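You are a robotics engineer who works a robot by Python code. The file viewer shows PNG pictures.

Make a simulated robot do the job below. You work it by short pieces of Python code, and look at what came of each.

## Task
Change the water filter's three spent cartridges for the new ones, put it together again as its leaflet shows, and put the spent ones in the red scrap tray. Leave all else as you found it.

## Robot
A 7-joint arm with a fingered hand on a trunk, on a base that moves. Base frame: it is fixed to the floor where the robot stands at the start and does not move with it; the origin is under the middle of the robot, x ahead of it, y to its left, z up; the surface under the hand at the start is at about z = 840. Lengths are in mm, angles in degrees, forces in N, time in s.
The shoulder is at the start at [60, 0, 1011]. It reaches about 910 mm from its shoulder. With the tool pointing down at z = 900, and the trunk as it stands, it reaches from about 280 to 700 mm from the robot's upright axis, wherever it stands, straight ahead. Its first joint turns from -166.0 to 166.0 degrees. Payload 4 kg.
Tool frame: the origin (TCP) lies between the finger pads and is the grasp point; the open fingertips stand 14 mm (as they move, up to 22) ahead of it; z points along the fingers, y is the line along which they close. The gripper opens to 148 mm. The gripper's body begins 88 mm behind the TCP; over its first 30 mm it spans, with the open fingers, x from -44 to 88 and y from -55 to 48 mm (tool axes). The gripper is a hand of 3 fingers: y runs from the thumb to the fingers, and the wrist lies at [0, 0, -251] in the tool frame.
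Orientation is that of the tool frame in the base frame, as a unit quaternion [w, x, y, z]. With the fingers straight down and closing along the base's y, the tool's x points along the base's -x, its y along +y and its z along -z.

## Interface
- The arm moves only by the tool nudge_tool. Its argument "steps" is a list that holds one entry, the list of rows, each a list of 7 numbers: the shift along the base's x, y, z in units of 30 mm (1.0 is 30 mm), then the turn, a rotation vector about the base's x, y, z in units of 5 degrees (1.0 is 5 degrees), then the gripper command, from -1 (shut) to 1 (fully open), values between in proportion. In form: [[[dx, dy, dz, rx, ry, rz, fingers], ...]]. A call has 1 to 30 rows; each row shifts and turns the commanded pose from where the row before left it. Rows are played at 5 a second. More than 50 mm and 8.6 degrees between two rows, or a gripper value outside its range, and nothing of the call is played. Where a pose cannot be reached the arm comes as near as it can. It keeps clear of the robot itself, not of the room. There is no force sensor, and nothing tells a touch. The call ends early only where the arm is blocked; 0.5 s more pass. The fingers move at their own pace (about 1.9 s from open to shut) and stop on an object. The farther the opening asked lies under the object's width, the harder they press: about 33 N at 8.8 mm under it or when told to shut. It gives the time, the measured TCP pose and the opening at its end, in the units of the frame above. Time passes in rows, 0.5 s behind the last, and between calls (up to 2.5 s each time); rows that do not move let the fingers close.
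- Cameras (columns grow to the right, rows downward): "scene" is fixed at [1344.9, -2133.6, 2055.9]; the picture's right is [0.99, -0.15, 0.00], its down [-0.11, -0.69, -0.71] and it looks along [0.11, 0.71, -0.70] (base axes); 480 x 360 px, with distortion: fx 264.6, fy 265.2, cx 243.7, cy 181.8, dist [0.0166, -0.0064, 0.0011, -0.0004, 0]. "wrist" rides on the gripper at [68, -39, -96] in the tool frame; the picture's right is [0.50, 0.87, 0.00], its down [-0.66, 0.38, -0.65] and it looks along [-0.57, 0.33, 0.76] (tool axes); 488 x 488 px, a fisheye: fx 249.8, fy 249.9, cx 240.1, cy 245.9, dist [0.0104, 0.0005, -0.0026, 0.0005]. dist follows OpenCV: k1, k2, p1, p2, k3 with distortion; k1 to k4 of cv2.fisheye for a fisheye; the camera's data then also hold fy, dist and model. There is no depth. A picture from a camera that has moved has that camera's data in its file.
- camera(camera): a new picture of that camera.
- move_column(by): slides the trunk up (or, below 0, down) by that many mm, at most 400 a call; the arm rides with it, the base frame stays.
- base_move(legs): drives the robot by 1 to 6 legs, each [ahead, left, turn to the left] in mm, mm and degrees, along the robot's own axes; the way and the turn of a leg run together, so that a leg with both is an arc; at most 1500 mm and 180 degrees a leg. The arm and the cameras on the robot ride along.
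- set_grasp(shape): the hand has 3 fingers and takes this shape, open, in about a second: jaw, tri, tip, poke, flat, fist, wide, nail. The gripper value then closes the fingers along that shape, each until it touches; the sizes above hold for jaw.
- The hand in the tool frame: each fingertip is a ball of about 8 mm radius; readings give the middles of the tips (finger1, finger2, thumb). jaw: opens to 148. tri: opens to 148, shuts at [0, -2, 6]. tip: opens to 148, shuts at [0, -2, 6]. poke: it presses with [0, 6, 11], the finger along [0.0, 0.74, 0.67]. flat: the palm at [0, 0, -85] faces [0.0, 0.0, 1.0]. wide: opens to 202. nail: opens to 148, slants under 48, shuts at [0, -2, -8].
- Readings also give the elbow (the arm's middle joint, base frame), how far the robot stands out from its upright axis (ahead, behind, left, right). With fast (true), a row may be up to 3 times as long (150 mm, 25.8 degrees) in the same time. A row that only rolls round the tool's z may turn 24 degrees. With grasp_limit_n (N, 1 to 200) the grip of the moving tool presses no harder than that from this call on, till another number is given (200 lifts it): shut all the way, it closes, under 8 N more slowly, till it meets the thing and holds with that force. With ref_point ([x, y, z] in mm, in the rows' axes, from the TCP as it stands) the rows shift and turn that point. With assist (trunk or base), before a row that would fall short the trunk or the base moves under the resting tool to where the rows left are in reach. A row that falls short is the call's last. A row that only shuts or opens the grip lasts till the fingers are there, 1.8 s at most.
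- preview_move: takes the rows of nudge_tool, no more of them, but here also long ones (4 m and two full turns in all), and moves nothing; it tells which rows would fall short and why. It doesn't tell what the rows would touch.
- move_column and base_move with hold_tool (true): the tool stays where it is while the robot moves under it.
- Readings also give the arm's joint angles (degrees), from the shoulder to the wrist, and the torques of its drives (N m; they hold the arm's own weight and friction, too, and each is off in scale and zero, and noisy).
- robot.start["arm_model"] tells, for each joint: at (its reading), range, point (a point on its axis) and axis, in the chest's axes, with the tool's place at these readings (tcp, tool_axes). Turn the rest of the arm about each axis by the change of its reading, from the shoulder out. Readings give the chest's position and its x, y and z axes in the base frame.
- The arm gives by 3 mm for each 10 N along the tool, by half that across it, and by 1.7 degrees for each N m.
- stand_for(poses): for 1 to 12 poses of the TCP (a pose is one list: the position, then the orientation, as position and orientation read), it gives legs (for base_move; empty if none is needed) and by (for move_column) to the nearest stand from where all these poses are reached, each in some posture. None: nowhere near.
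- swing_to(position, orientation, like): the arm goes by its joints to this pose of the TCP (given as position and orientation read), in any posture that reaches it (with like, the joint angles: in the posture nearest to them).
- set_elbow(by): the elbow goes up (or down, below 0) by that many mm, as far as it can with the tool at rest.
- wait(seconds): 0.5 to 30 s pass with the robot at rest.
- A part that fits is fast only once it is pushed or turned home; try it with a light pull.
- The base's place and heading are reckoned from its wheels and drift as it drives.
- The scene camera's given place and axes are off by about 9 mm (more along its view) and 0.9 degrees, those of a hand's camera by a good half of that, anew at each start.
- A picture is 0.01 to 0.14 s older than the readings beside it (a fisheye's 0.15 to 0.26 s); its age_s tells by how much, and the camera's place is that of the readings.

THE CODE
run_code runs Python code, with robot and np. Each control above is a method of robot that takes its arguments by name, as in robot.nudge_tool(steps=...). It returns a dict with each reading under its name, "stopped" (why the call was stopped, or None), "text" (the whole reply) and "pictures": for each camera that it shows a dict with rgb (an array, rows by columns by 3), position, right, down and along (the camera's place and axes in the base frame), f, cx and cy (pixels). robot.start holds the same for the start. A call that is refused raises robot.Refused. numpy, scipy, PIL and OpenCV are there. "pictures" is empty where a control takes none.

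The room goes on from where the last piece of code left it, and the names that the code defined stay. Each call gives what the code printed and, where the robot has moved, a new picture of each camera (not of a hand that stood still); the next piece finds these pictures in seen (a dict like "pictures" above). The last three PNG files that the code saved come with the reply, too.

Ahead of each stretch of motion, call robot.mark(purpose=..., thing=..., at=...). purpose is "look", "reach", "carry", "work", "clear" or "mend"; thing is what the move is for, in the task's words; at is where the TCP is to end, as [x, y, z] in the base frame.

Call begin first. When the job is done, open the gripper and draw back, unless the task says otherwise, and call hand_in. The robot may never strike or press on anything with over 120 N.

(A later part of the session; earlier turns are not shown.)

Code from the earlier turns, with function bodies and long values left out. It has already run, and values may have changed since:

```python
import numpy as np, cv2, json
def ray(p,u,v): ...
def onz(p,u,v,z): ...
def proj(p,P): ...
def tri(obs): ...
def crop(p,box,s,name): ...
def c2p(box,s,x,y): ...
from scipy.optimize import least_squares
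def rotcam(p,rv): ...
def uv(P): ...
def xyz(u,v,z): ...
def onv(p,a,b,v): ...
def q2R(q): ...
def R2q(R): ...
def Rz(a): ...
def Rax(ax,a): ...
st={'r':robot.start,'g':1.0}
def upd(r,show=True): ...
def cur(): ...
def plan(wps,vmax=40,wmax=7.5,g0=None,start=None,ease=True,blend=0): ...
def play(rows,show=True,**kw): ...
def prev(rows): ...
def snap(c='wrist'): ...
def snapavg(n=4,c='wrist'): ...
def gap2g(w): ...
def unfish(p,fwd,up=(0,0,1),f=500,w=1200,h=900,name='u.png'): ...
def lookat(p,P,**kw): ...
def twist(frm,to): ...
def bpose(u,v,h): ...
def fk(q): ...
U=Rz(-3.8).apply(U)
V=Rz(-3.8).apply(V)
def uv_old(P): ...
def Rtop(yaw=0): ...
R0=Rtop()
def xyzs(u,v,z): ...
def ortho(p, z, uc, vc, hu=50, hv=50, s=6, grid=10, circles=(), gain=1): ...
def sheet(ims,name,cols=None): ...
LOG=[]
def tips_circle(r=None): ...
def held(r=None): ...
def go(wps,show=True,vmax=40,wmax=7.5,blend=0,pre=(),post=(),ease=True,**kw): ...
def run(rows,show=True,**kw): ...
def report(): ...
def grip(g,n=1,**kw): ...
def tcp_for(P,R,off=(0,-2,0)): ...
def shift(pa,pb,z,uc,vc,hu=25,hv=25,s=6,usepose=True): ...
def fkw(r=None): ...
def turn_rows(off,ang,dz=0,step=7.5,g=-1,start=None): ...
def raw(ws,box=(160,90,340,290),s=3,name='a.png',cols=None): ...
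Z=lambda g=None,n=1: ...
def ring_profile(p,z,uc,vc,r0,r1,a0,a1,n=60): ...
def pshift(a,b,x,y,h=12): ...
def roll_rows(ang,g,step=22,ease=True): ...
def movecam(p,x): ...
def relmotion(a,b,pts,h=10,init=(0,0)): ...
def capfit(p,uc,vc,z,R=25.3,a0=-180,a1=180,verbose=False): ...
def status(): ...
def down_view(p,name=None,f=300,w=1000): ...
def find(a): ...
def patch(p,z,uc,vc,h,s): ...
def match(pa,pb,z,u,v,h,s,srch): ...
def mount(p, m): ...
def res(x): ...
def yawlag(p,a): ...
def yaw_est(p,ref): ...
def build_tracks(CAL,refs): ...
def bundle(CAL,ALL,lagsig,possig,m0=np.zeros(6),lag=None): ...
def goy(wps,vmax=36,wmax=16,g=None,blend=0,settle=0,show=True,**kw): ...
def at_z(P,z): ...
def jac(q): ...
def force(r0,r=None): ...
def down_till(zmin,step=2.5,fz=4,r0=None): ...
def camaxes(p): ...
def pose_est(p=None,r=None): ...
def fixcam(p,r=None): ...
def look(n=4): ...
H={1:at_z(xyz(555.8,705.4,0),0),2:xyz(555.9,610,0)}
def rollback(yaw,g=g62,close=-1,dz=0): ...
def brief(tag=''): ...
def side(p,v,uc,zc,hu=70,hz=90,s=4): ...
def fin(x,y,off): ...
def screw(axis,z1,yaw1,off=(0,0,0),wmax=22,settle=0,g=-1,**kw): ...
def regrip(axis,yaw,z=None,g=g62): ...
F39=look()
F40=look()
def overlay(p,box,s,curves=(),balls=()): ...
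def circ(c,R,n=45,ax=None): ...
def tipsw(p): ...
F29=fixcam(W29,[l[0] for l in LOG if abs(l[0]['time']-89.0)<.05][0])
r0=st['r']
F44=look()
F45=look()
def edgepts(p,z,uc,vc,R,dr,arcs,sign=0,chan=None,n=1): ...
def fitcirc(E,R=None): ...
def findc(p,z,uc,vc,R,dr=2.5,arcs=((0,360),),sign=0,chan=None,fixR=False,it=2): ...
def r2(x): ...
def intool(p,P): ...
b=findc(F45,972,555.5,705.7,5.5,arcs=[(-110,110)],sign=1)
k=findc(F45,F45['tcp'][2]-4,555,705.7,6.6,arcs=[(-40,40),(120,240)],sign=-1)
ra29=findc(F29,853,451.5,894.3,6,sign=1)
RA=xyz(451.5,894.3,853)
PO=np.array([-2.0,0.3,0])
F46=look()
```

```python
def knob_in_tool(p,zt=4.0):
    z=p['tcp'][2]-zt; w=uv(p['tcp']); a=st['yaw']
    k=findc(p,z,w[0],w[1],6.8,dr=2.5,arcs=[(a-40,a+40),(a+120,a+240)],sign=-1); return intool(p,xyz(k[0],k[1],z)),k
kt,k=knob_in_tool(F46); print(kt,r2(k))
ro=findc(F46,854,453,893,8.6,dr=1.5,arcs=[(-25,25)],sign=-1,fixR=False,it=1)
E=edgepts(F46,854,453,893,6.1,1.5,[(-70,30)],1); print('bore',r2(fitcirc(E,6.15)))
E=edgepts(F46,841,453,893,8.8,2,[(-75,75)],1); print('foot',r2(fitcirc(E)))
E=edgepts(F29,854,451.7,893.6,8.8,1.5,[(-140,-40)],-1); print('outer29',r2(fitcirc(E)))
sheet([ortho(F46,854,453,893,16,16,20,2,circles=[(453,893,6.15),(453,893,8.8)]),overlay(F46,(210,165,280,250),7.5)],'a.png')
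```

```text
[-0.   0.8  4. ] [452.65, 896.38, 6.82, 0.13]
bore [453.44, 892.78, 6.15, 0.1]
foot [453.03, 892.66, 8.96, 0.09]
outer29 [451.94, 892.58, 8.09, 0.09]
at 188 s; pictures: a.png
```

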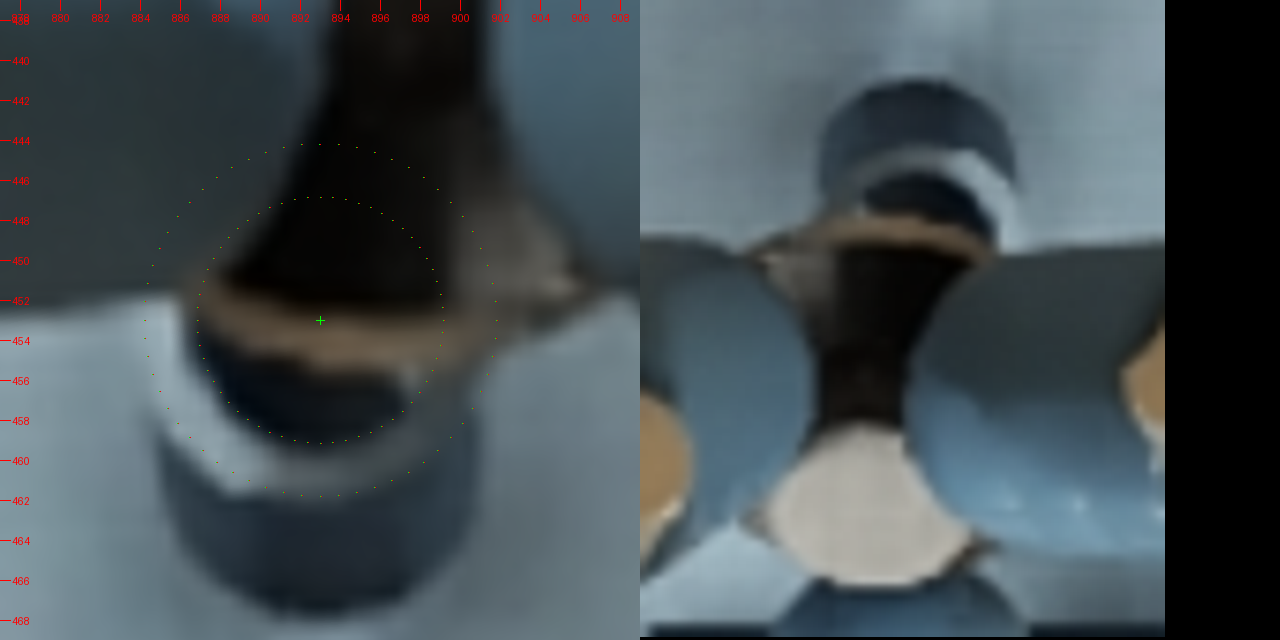

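```python
def rel(du=0,dv=0,dz=0,vmax=6,settle=2,g=None,**kw):
    return goy([(st['cmd'][0]+du*U+dv*V+[0,0,dz],None,g,vmax)],show=False,settle=settle,**kw)
rel(0.4,-3.8,-10); F47=look(); brief(); r0=st['r']
kt,k=knob_in_tool(F47); f=fitcirc(edgepts(F47,841,453,893,8.9,2,[(-60,60)],1),8.96); print('knob',r2(k),'foot',r2(f),'tcp',uv(F47['tcp']))
d=np.array([f[0]+0.2-k[0]-0.1,f[1]+0.1-k[1]-0.2]); print(d)
overlay(F47,(210,165,280,250),7.5).save('a.png')
```

```text
t 188.9 fk [454.1 893.1 883.7] cmd [453.8 889.8 887. ] tips c [-2.9 -0.1  6.2] R 14.4 j7 -73.8 tq [-0.73, -14.14, 0.01, -2.79, 0.05, 0.2, 0.01] None
knob [453.44, 891.61, 6.77, 0.15] foot [454.0, 891.94, 8.96, 0.1] tcp [453.9 892.2 884.4]
[0.7 0.2]
at 189 s; pictures: scene, wrist, a.png
```

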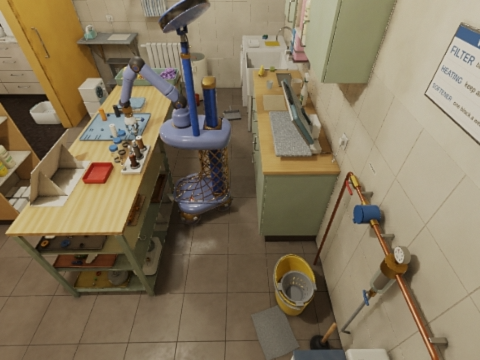

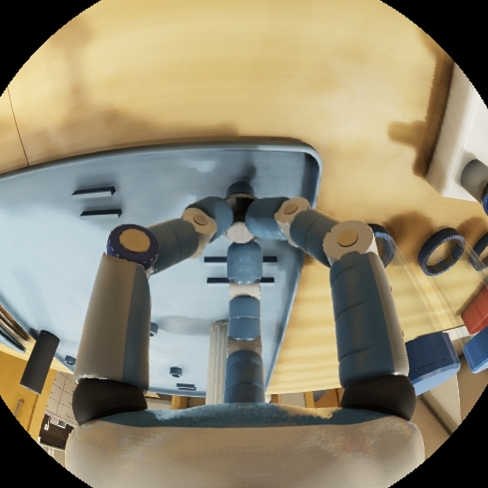

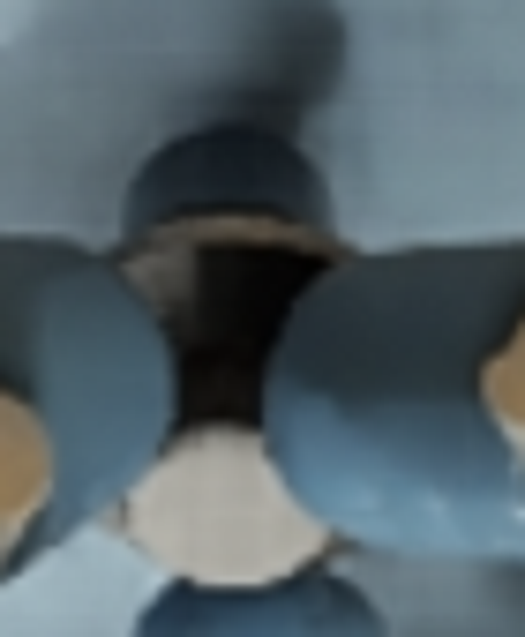

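```python
rel(0.6,0.2,-3,settle=0); print(force(r0))
down_till(869,3,3.5,r0); F48=look(); brief()
sheet([overlay(p,(210,165,280,250),7.5) for p in (F47,F48)],'a.png')
```

```text
(array([2.1, 2.2, 4.3]), array([-0.2,  0.6,  0. ]))
  cmd 881.0 fk [453.7 892.8 878.1] F [-0.   0.5 -0.5] M [0.22, 0.02, 0.01]
  cmd 878.0 fk [453.1 892.8 876.4] F [ 0.1 -1.  -0.5] M [0.22, -0.03, 0.01]
  cmd 875.0 fk [453.8 893.4 875.2] F [2.3 1.1 9.2] M [-0.01, 0.28, 0.04]
 t 190.9 fk [453.8 893.4 875.2] cmd [454.4 890.  875. ] tips c [-2.8 -0.   5.6] R 14.5 j7 -74.1 tq [-0.96, -10.98, 1.03, -2.29, 0.19, 0.01, 0.05] None
at 191 s; pictures: scene, wrist, a.png
```

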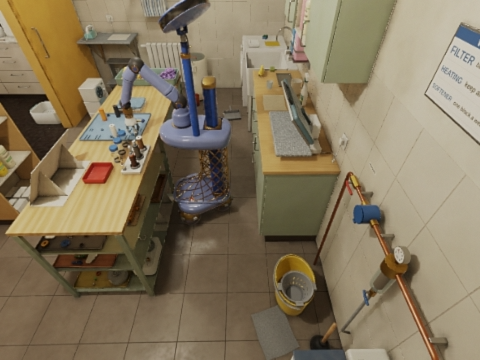

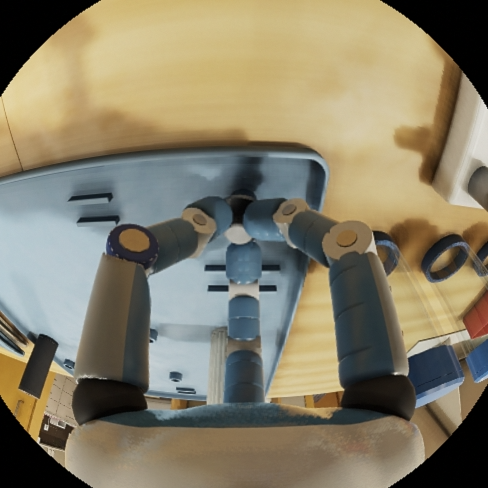

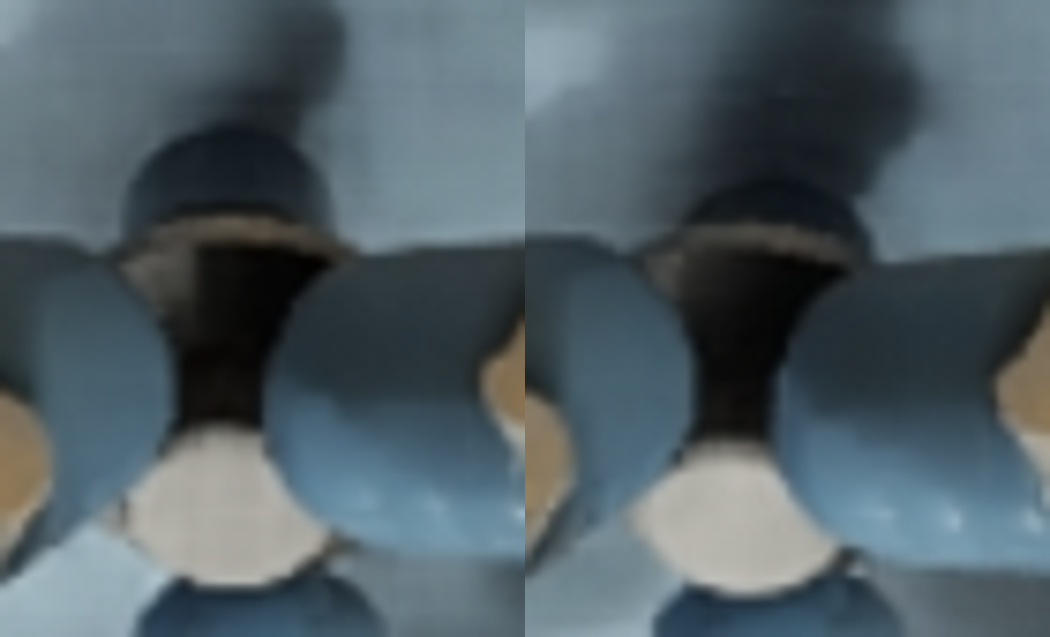

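```python
for p in (F46,F47,F48):
    kt,k=knob_in_tool(p); w=uv(p['tcp']); f=fitcirc(edgepts(p,841,453.5,892.4,8.9,2,[(-50,45)],1),8.96); print('knob',r2(k),'foot',r2(f),'tcp',w,'foot-tcp',r2(f[:2]-w[:2]),'knob-tcp',r2(k[:2]-w[:2]))
sheet([ortho(p,841,455,892.5,16,16,16,2,circles=[(453.5,892.4,8.96)],gain=2) for p in (F46,F47,F48)],'a.png')
for r,p,R in LOG[-6:]: print(r['time'],uv(p),uv(r['position']),uv(fkw(r)[0]),r['joint angles'],r['robot x, y, heading'],r['chest position'],r['chest axes'][0])
```

```text
knob [452.65, 896.38, 6.82, 0.13] foot [453.02, 892.71, 8.96, 0.07] tcp [453.1 897.1 894.2] foot-tcp [-0.1, -4.35] knob-tcp [-0.46, -0.68]
knob [453.44, 891.61, 6.77, 0.15] foot [454.0, 892.03, 8.96, 0.13] tcp [453.9 892.2 884.4] foot-tcp [0.14, -0.15] knob-tcp [-0.42, -0.57]
knob [452.39, 892.87, 6.73, 0.11] foot [453.57, 890.92, 8.96, 0.07] tcp [453.6 892.6 875.4] foot-tcp [-0.04, -1.73] knob-tcp [-1.23, 0.22]
187.8 [453.4 893.6 897. ] [453.9 897.  894.4] [453.  897.5 894.4] [-8.0, 31.6, -11.8, 121.7, 12.9, 27.6, -74.2] [1316.9, -415.5, 167.9] [1316.3, -415.8, 1146.2] [-0.978, 0.2085, -0.0001]
188.9 [453.8 889.8 887. ] [454.  892.  885.4] [454.1 893.1 883.7] [-8.2, 33.1, -11.2, 121.8, 13.3, 26.1, -73.8] [1316.9, -415.4, 167.9] [1316.4, -415.7, 1146.2] [-0.978, 0.2086, 0.0]
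189.6 [454.4 890.  884. ] [454.8 892.7 883.3] [454.3 894.1 882.1] [-8.0, 33.3, -11.1, 121.9, 13.4, 25.7, -73.9] [1316.9, -415.4, 167.9] [1316.5, -415.6, 1146.2] [-0.978, 0.2086, 0.0001]
190.2 [454.4 890.  881. ] [454.  892.5 878.2] [453.7 892.8 878.1] [-7.9, 33.9, -10.8, 121.8, 13.5, 25.2, -74.0] [1316.9, -415.5, 167.9] [1316.1, -415.7, 1146.1] [-0.978, 0.2084, -0.0002]
190.6 [454.4 890.  878. ] [453.9 891.5 876.7] [453.1 892.8 876.4] [-7.7, 34.2, -10.6, 121.7, 13.6, 24.9, -74.2] [1316.9, -415.5, 167.9] [1316.3, -415.8, 1146.2] [-0.9781, 0.2084, -0.0001]
190.9 [454.4 890.  875. ] [454.  892.1 875.7] [453.8 893.4 875.2] [-7.7, 34.4, -10.6, 121.7, 13.6, 24.7, -74.1] [1316.9, -415.5, 167.9] [1316.9, -415.7, 1146.3] [-0.978, 0.2086, 0.0004]
at 191 s; pictures: a.png
```

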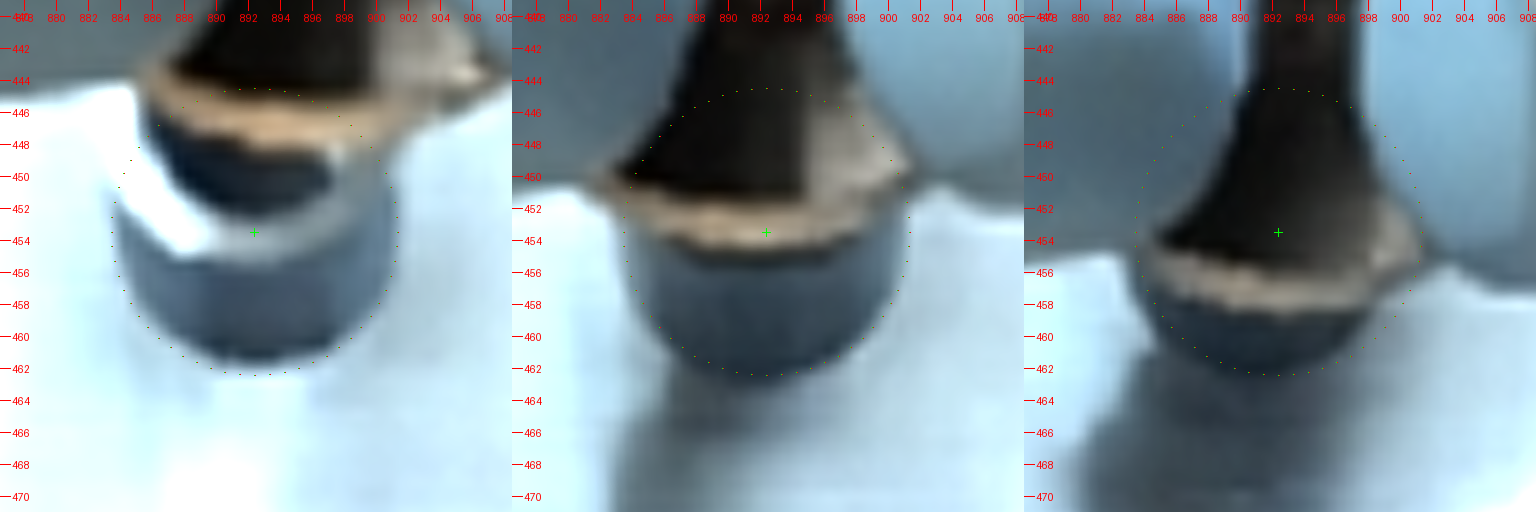

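```python
def chk_ring(uc,vc,zf=841,Rf=8.96):
    p=look(); kt,k=knob_in_tool(p); w=uv(p['tcp']); f=fitcirc(edgepts(p,zf,uc,vc,Rf,2,[(-45,45)],1),Rf); print('  tcp',w,'knob-tcp',r2(k[:2]-w[:2]),'foot-knob',r2(f[:2]-k[:2]),'res',r2(f[3]),'F',force(r0)[0]); return p
run([[0,0,2.5/30,0,0,0,-1]]+plan([(st['cmd'][0]+0.3*U-1.8*V,None,-1)],start=st['cmd'])+Z(-1,2),False); F49=chk_ring(453.5,891.5)
```

```text
tcp [453.7 891.2 876.1] knob-tcp [-1.16, 0.24] foot-knob [0.22, -1.53] res 0.09 F [-0.6  0.6  1.5]
at 192 s; pictures: scene, wrist
```

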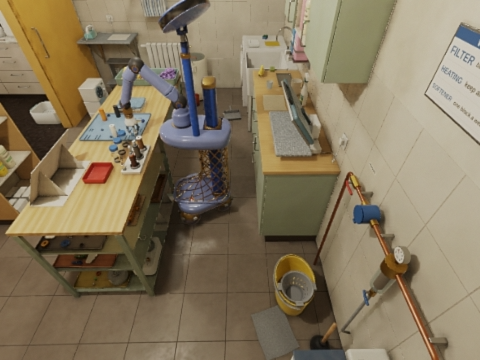

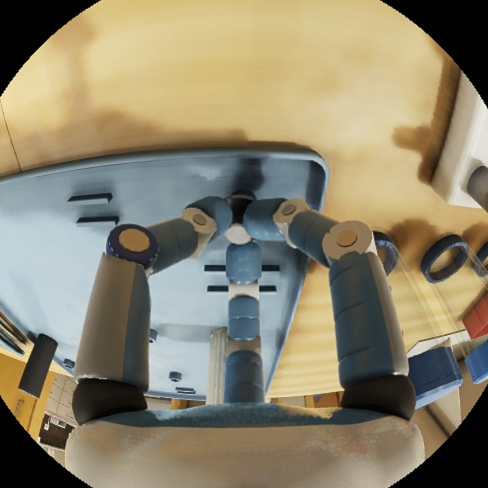

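```python
feats=dict(matcorner=(487,848,848),rib=(452,985,844),seam=(500,1085,840),filtercorner=(478,757,862),h1=(405,790,845),h2=(404,700,845),rib2=(390,880,844))
for n,(u,v,z) in feats.items():
    out=[]
    for p in (F47,F48,F49):
        A,_=patch(F46,z,u,v,22,2); Bp,_=patch(p,z,u,v,22,2); Mx=np.eye(2,3,dtype=np.float32)
        try: cc,Mx=cv2.findTransformECC(A,Bp,Mx,cv2.MOTION_TRANSLATION,(3,100,1e-6),None,3); out.append(r2([Mx[1,2]/2,Mx[0,2]/2,cc]))
        except cv2.error: out.append(None)
    print(n,out)
print(uv(F48['tcp']),uv(F49['tcp']),st['r']['joint angles'],st['r']['robot x, y, heading'])
```

```text
matcorner [[1.15, -0.69, 0.96], [0.39, -1.41, 0.98], [-0.24, -3.14, 0.96]]
rib [[0.98, -0.28, 0.92], [0.64, -1.26, 0.77], [0.18, -1.84, 0.77]]
seam [[0.68, -16.65, 0.99], [1.02, -27.16, 0.99], [1.21, -27.49, 0.99]]
filtercorner [[1.2, -0.91, 0.98], [0.45, 0.52, 0.96], [-0.08, -0.66, 0.95]]
h1 [[9.04, 2.83, 0.94], [-4.01, -4.95, 0.55], [-12.35, -11.22, 0.57]]
h2 [[1.04, -1.07, 0.99], [0.62, 0.49, 0.97], [-0.67, -0.96, 0.97]]
rib2 [[0.39, -1.84, 0.73], [0.07, -1.88, 0.65], [-1.24, -3.01, 0.64]]
[453.6 892.6 875.4] [453.7 891.2 876.1] [-8.1, 34.2, -10.7, 121.9, 13.6, 24.6, -73.6] [1316.9, -415.4, 167.9]
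at 192 s; pictures: none, as the robot has not moved
```

```python
grip(gap2g(21),3,show=False); F50=look(); brief()
sheet([overlay(p,(200,165,290,260),7.5) for p in (F49,F50)],'a.png')
```

```text
t 193.0 fk [454.5 890.1 875.1] cmd [454.7 888.2 877.5] tips c [ 0.4 -0.7  5.8] R 18.6 j7 -73.8 tq [0.22, -14.41, -0.65, -3.34, -0.05, 0.02, 0.0] None
at 193 s; pictures: scene, wrist, a.png
```

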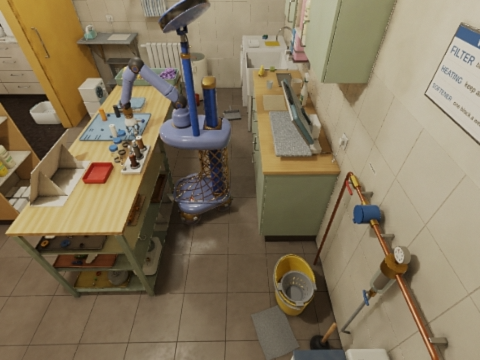

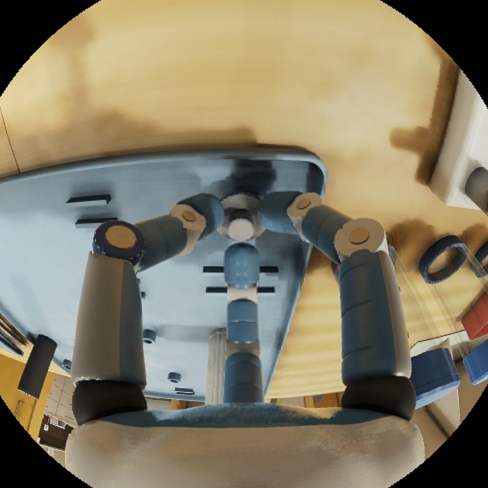

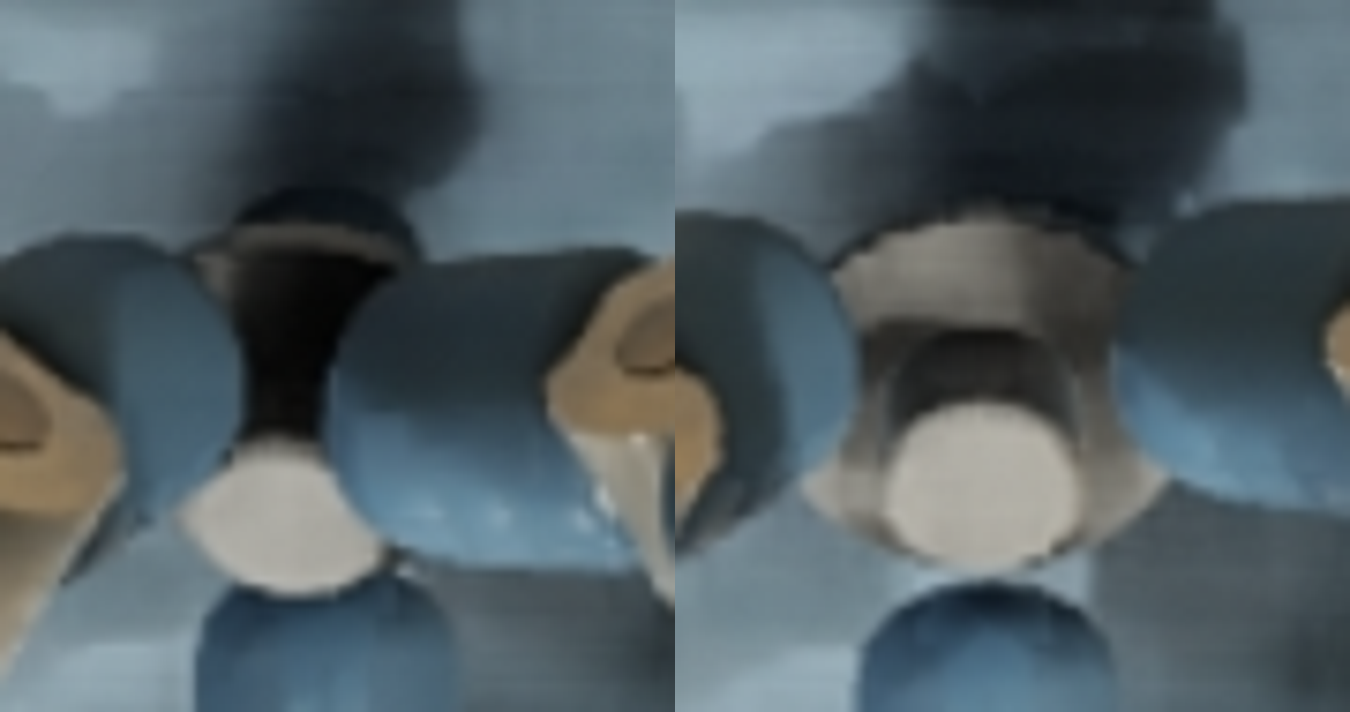

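```python
robot.mark(purpose="reach",thing="first spent cartridge",at=[float(x) for x in at_z(H[1],964)])
p=st['cmd'][0]
goy([(at_z(p,900),0,gap2g(24),14),(at_z(p,975),0,gap2g(45)),(at_z(p+35*U-50*V,1015),0,gap2g(54)),(at_z(H[1]-1.5*V,1012),0,gap2g(54))],blend=0.8,show=False,settle=3); brief(); F51=look()
b=findc(F51,972,555.5,705.7,6,arcs=[(0,360)],sign=1); print('bore',r2(b),'tcp',uv(F51['tcp']))
sheet([ortho(F40,875,325,465,100,110,3.5),ortho(F39,875,325,465,100,110,3.5)],'a.png')
```

```text
t 195.9 fk [ 554.9  706.2 1008.5] cmd [ 555.8  703.9 1012. ] tips c [ 0.3 -0.8  5.9] R 34.6 j7 -29.4 tq [0.62, -9.7, 0.03, -4.71, 0.01, 0.0, -0.02] None
bore [556.43, 704.86, 5.68, 0.1] tcp [ 555.1  705.8 1008.6]
at 196 s; pictures: scene, wrist, a.png
```

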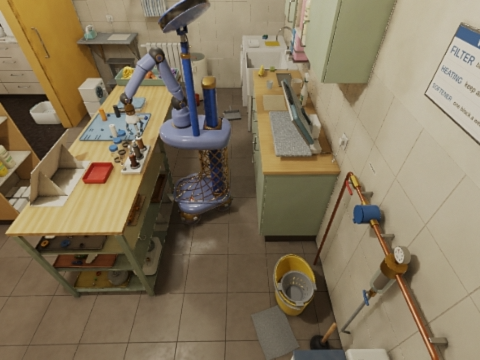

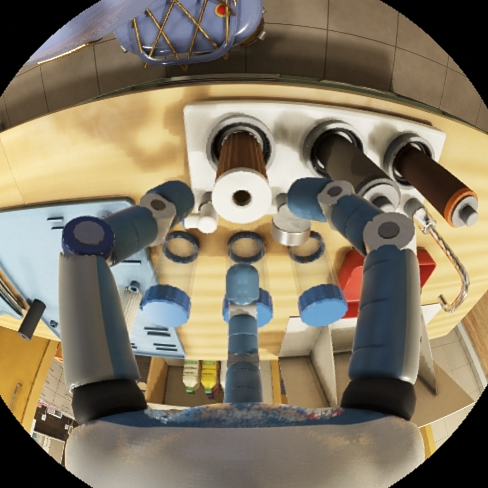

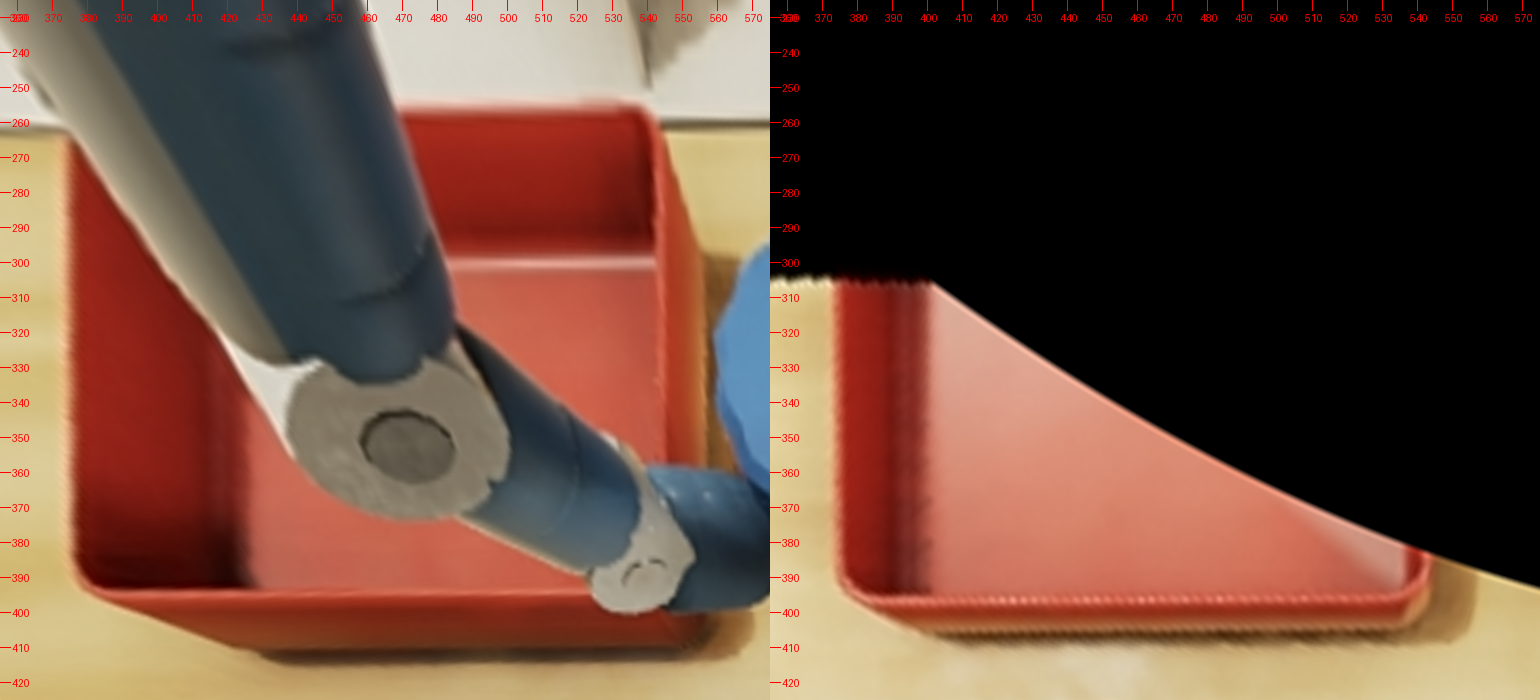

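```python
rel(0.9,-0.8,-45,vmax=18,settle=1,g=gap2g(48)); r0=st['r']
grip(-1,2,grasp_limit_n=15,show=False); brief('grip'); F52=look()
robot.mark(purpose="carry",thing="first spent cartridge",at=[float(x) for x in xyz(305,505,935)])
rel(0,0,3,vmax=2); brief('up'); print(force(r0)); F53=look()
sheet([overlay(p,(180,110,300,280),5.5) for p in (F52,F53)],'a.png')
```

```text
grip t 198.4 fk [555.7 705.8 963.9] cmd [556.7 703.1 967. ] tips c [-0.9 -1.   4.9] R 23.6 j7 -31.2 tq [-0.29, -10.38, 0.02, -4.46, -0.04, 0.02, 0.04] None
up t 199.5 fk [556.2 705.4 966.6] cmd [556.7 703.1 970. ] tips c [-0.9 -1.   4.9] R 23.6 j7 -31.0 tq [0.13, -10.55, 0.16, -4.34, -0.01, -0.05, 0.02] None
(array([1.2, 1.4, 1. ]), array([-0.3,  0.3,  0. ]))
at 200 s; pictures: scene, wrist, a.png
```

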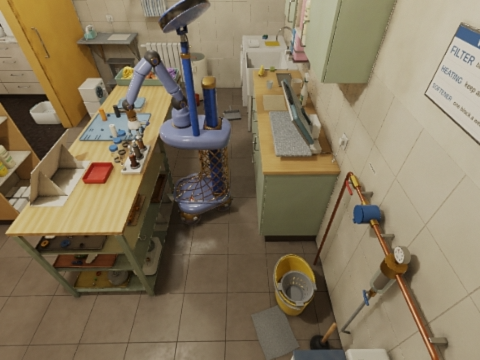

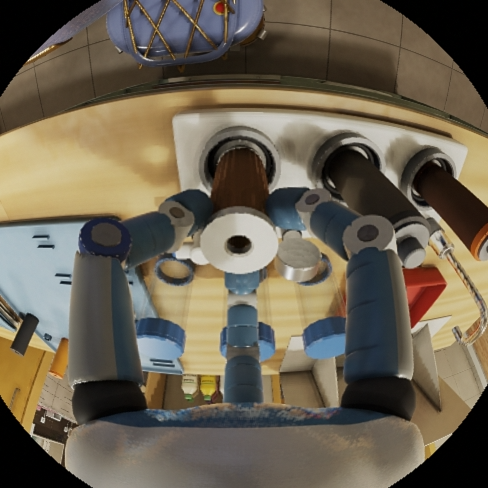

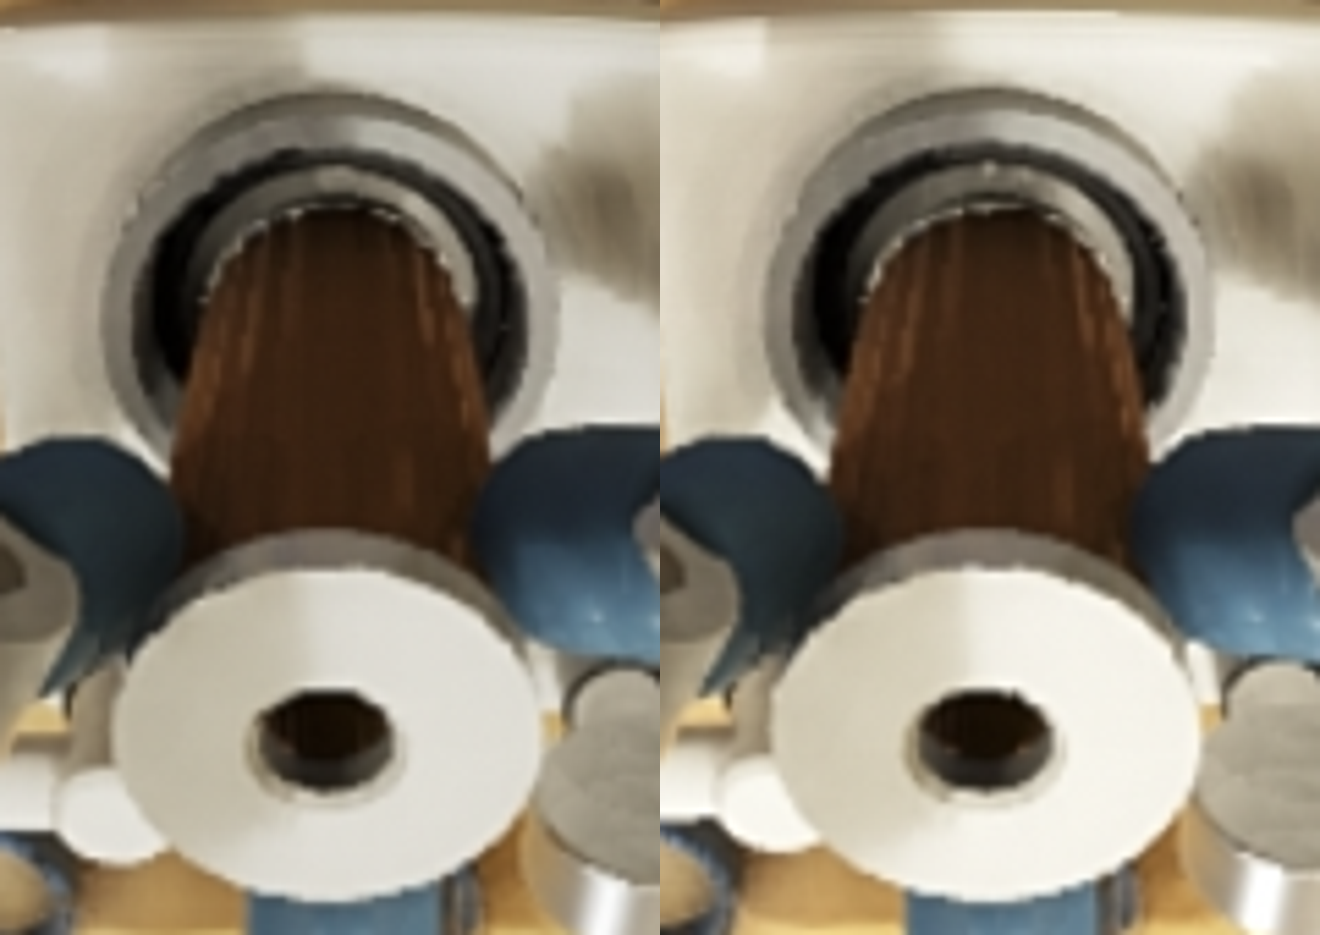

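```python
p=st['cmd'][0].copy()
goy([(p+[0,0,20],None,None,8),(p+[0,0,65],None,None,20)],show=False,settle=2); F54=look(); brief()
goy([(at_z(p-12*U-8*V,1085),5),(xyz(400,585,1085),30),(xyz(305,505,1060),45),(xyz(305,505,955),45,None,25)],blend=0.9,show=False,settle=2); F55=look(); brief()
sheet([overlay(F54,(190,90,290,270),6),overlay(F55,(140,90,340,270),6)],'a.png')
```

```text
t 201.2 fk [ 556.3  705.7 1031.5] cmd [ 556.7  703.1 1035. ] tips c [-0.8 -1.1  5.1] R 23.5 j7 -29.2 tq [0.18, -8.8, 0.19, -5.43, -0.03, 0.1, 0.03] None
 t 205.1 fk [306.2 508.3 953.5] cmd [305. 505. 955.] tips c [-0.8 -0.8  5.2] R 23.4 j7 -70.4 tq [0.18, -23.89, 0.36, -5.93, -0.06, 0.0, 0.03] None
at 205 s; pictures: scene, wrist
```

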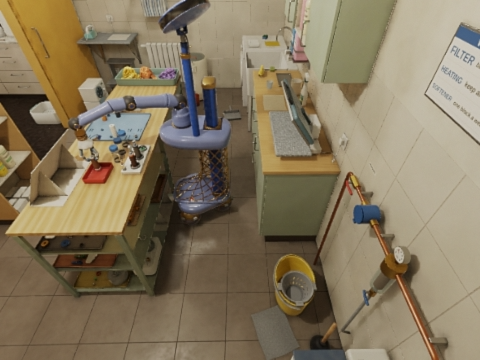

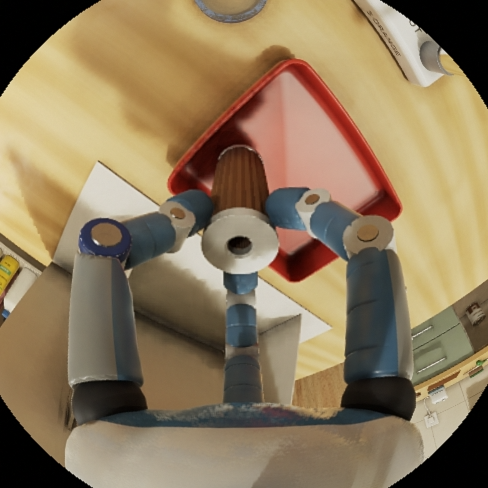

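```python
w=uv(F55['tcp']); print(w)
sheet([ortho(F55,875,325,465,90,110,4,circles=[(w[0],w[1],18.5)]),overlay(F54,(190,80,290,230),5)],'b.png')
r0=st['r']; rel(0,-2,-17,vmax=10,settle=1); print(force(r0)[0]); down_till(926,2.5,3.5,r0); F56=look(); brief()
```

```text
[305.6 507.9 952.8]
[ 0.   0.3 -0.3]
  cmd 935.5 fk [305.  505.7 935.3] F [1.4 0.8 4.2] M [-0.14, 0.22, -0.01]
 t 206.4 fk [305.  505.7 935.3] cmd [305.  503.  935.5] tips c [-0.2 -0.5  5.3] R 23.7 j7 -70.2 tq [0.33, -20.8, 0.44, -5.15, -0.11, -0.09, 0.02] None
at 206 s; pictures: scene, wrist, b.png
```

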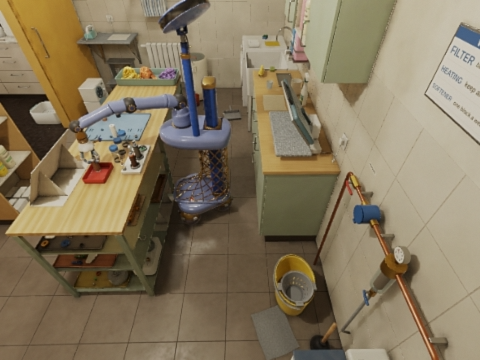

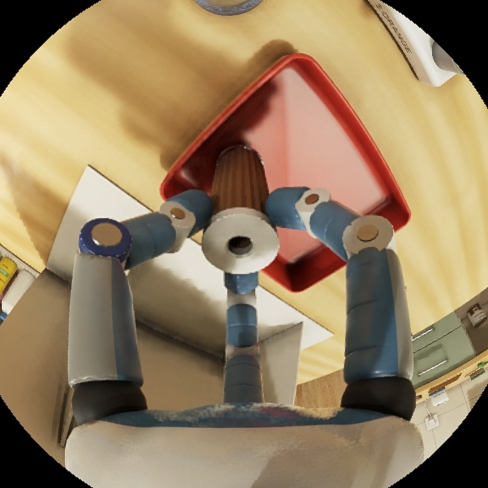

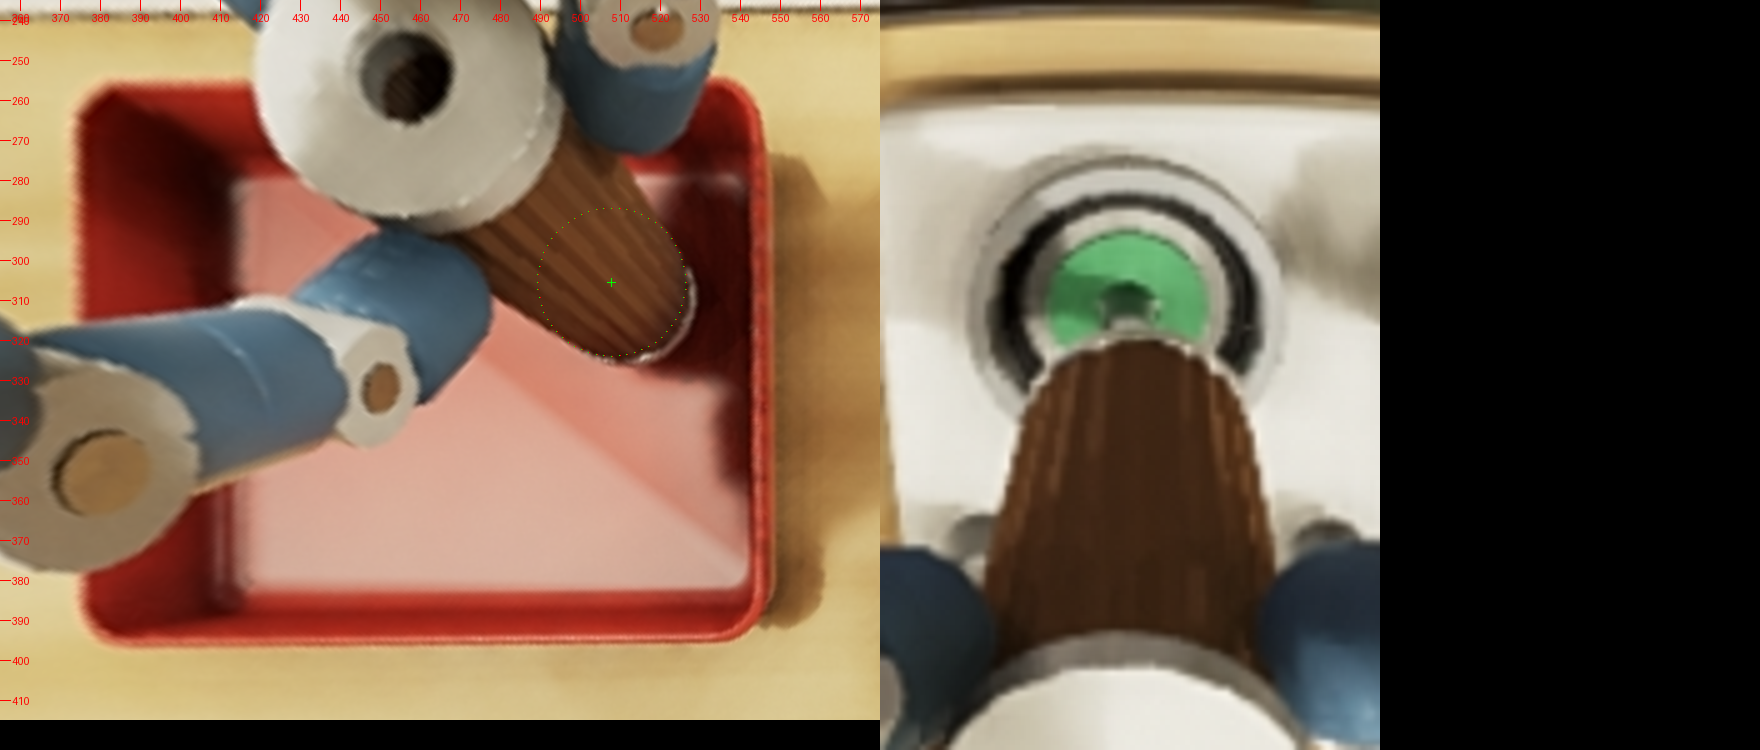

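```python
TS={1:F56['tcp'].copy()}
robot.mark(purpose="clear",thing="first spent cartridge",at=[float(x) for x in at_z(TS[1],975)])
grip(gap2g(50),1,show=False)
robot.mark(purpose="reach",thing="second spent cartridge",at=[float(x) for x in at_z(H[2],964)])
p=st['cmd'][0].copy()
goy([(at_z(p,975),45,None,16),(at_z(p+40*U+20*V,1025),35),(at_z(H[2]+0.8*U-2.3*V-40*U,1030),5),(at_z(H[2]+0.8*U-2.3*V,1016),0,None,25)],blend=0.9,show=False,settle=3); F57=look(); brief()
k=findc(F57,983.7,555.8,610,6.8,arcs=[(-50,50),(120,240)],sign=-1); print('knob',r2(k),'tcp',uv(F57['tcp']))
sheet([ortho(F57,983.7,556,610,25,25,12,5,circles=[k[:3]]),ortho(F57,870,556,705,40,40,7.5,5)],'a.png')
```

```text
t 210.9 fk [ 556.5  609.8 1013.1] cmd [ 556.7  607.7 1016. ] tips c [0.3 0.6 6.1] R 32.6 j7 -18.5 tq [0.63, -11.52, 0.23, -5.2, 0.01, 0.11, -0.01] None
knob [554.16, 610.34, 7.7, 0.3] tcp [ 556.1  609.2 1013.3]
at 211 s; pictures: scene, wrist, a.png
```

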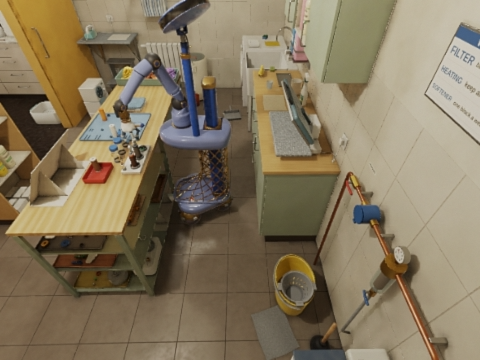

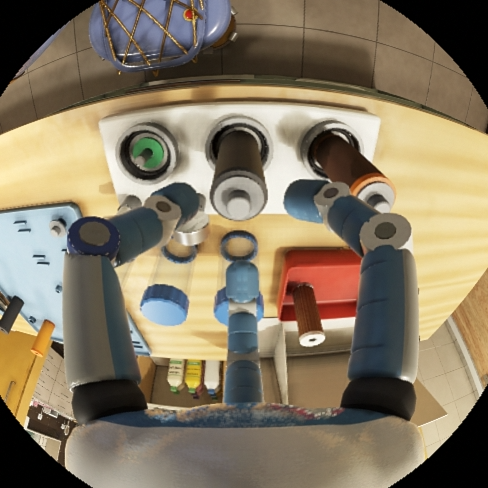

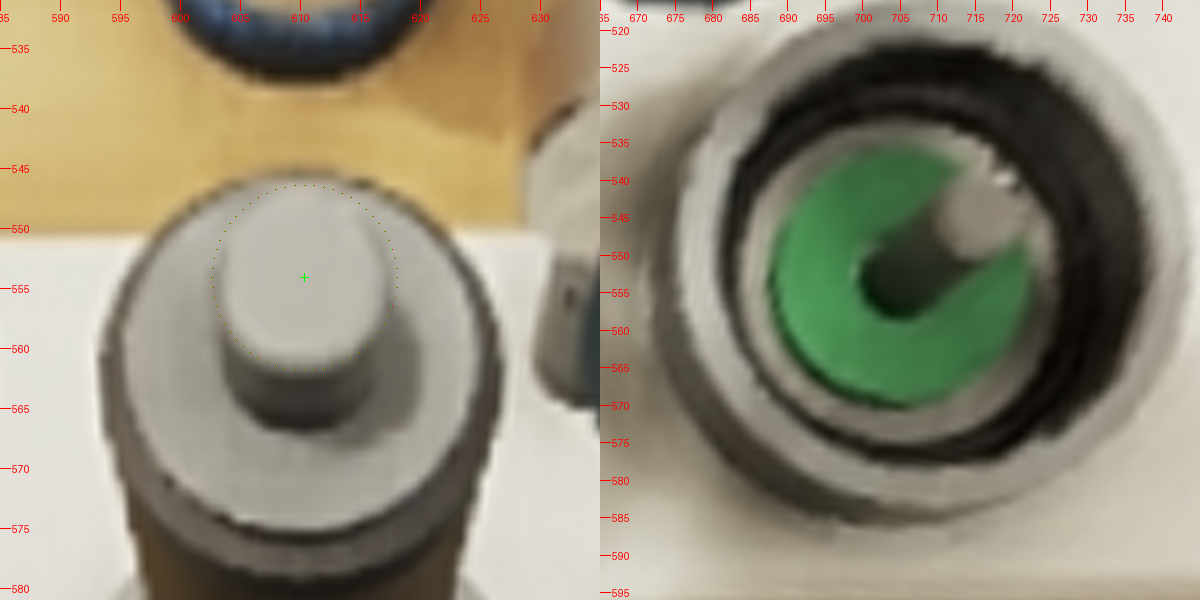

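```python
rel(-0.5,0.9,-50,vmax=18,settle=1,g=gap2g(48)); r0=st['r']
grip(-1,1,grasp_limit_n=15,show=False); brief('grip')
robot.mark(purpose="carry",thing="second spent cartridge",at=[float(x) for x in xyz(360,440,935)])
rel(0,0,4,vmax=2.5,settle=1); brief('up'); F=force(r0)[0]; print(F); F58=look()
if F[2]>-4:
    p=st['cmd'][0].copy()
    goy([(p+[0,0,25],None,None,9),(p+[0,0,75],None,None,20)],show=False,settle=2); F59=look(); brief()
    sheet([overlay(p,(180,90,300,280),5) for p in (F58,F59)],'a.png')
```

```text
grip t 213.3 fk [554.5 610.5 962.9] cmd [556.2 608.6 966. ] tips c [0.2 1.8 5.5] R 24.4 j7 -20.6 tq [0.27, -12.87, -0.01, -4.65, -0.01, -0.05, 0.0] None
up t 214.3 fk [556.  609.7 967.5] cmd [556.2 608.6 970. ] tips c [0.2 1.8 5.5] R 24.4 j7 -20.1 tq [-0.56, -13.4, 0.15, -4.61, 0.0, 0.01, 0.05] None
[-1.1 -0.5 -1.8]
 t 216.3 fk [ 555.4  610.1 1043.3] cmd [ 556.2  608.6 1045. ] tips c [0.6 1.3 5.7] R 23.4 j7 -18.6 tq [0.4, -11.43, 0.08, -5.61, -0.01, 0.05, 0.02] None
at 216 s; pictures: scene, wrist, a.png
```

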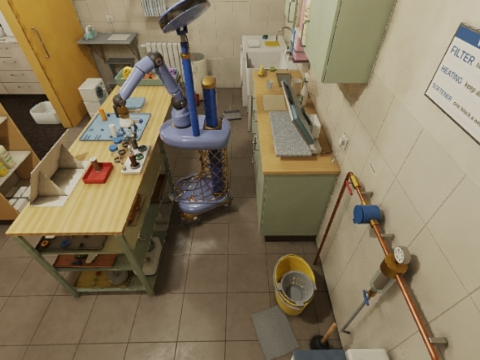

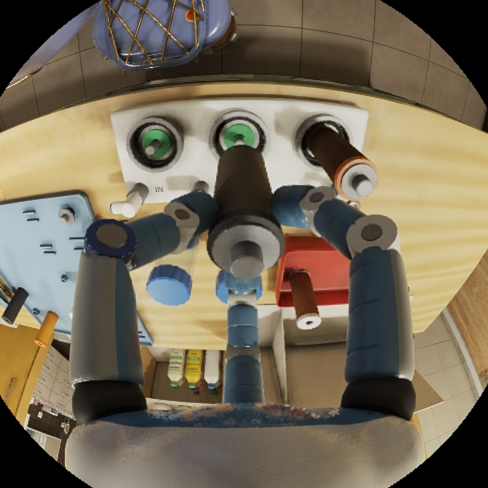

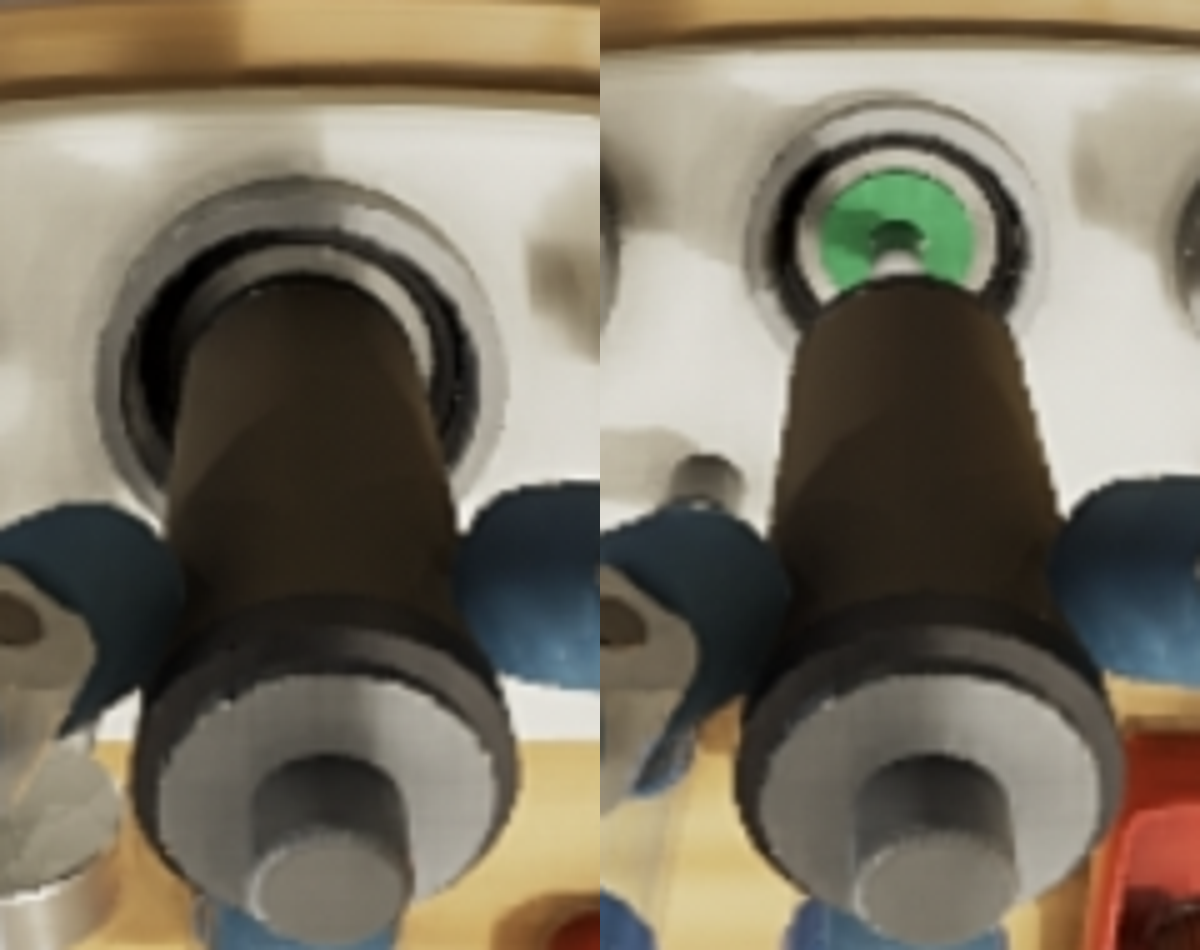

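```python
p=st['cmd'][0].copy()
goy([(at_z(p-25*U-8*V,1085),5),(xyz(400,555,1085),30),(xyz(358,437,1062),45),(xyz(358,437,942),45,None,25)],blend=0.9,show=False,settle=2); F60=look(); brief()
r0=st['r']; down_till(926,3,3.5,r0); F61=look(); brief(); TS[2]=F61['tcp'].copy()
```

```text
t 219.1 fk [ 359.3  448.3 1051.4] cmd [358. 437. 942.] tips c [1.4 1.8 5.6] R 24.0 j7 -62.3 tq [0.11, -24.43, 0.98, -5.68, -0.31, -0.04, -0.03] None
  cmd 939.0 fk [ 361.1  447.7 1049.1] F [1.4 0.2 1. ] M [0.15, 0.43, 0.01]
  cmd 936.0 fk [ 360.9  447.5 1046.3] F [0.8 0.3 0.3] M [0.08, 0.27, 0.05]
  cmd 933.0 fk [ 360.3  447.1 1044.1] F [0.7 0.4 0. ] M [0.07, 0.26, 0.04]
  cmd 930.0 fk [ 360.6  447.4 1040.7] F [1.2 0.8 0.4] M [-0.04, 0.4, 0.02]
  cmd 927.0 fk [ 360.3  447.1 1036.2] F [ 0.6  0.5 -0.1] M [0.03, 0.25, 0.04]
  cmd 926.0 fk [ 360.7  446.5 1036.2] F [1.2 0.2 0.2] M [0.12, 0.38, 0.02]
 t 222.6 fk [ 360.7  446.5 1036.2] cmd [358. 437. 926.] tips c [1.4 2.6 5.8] R 23.6 j7 -61.9 tq [0.51, -23.72, 0.38, -6.09, -0.08, -0.04, -0.01] None
at 223 s; pictures: scene, wrist
```

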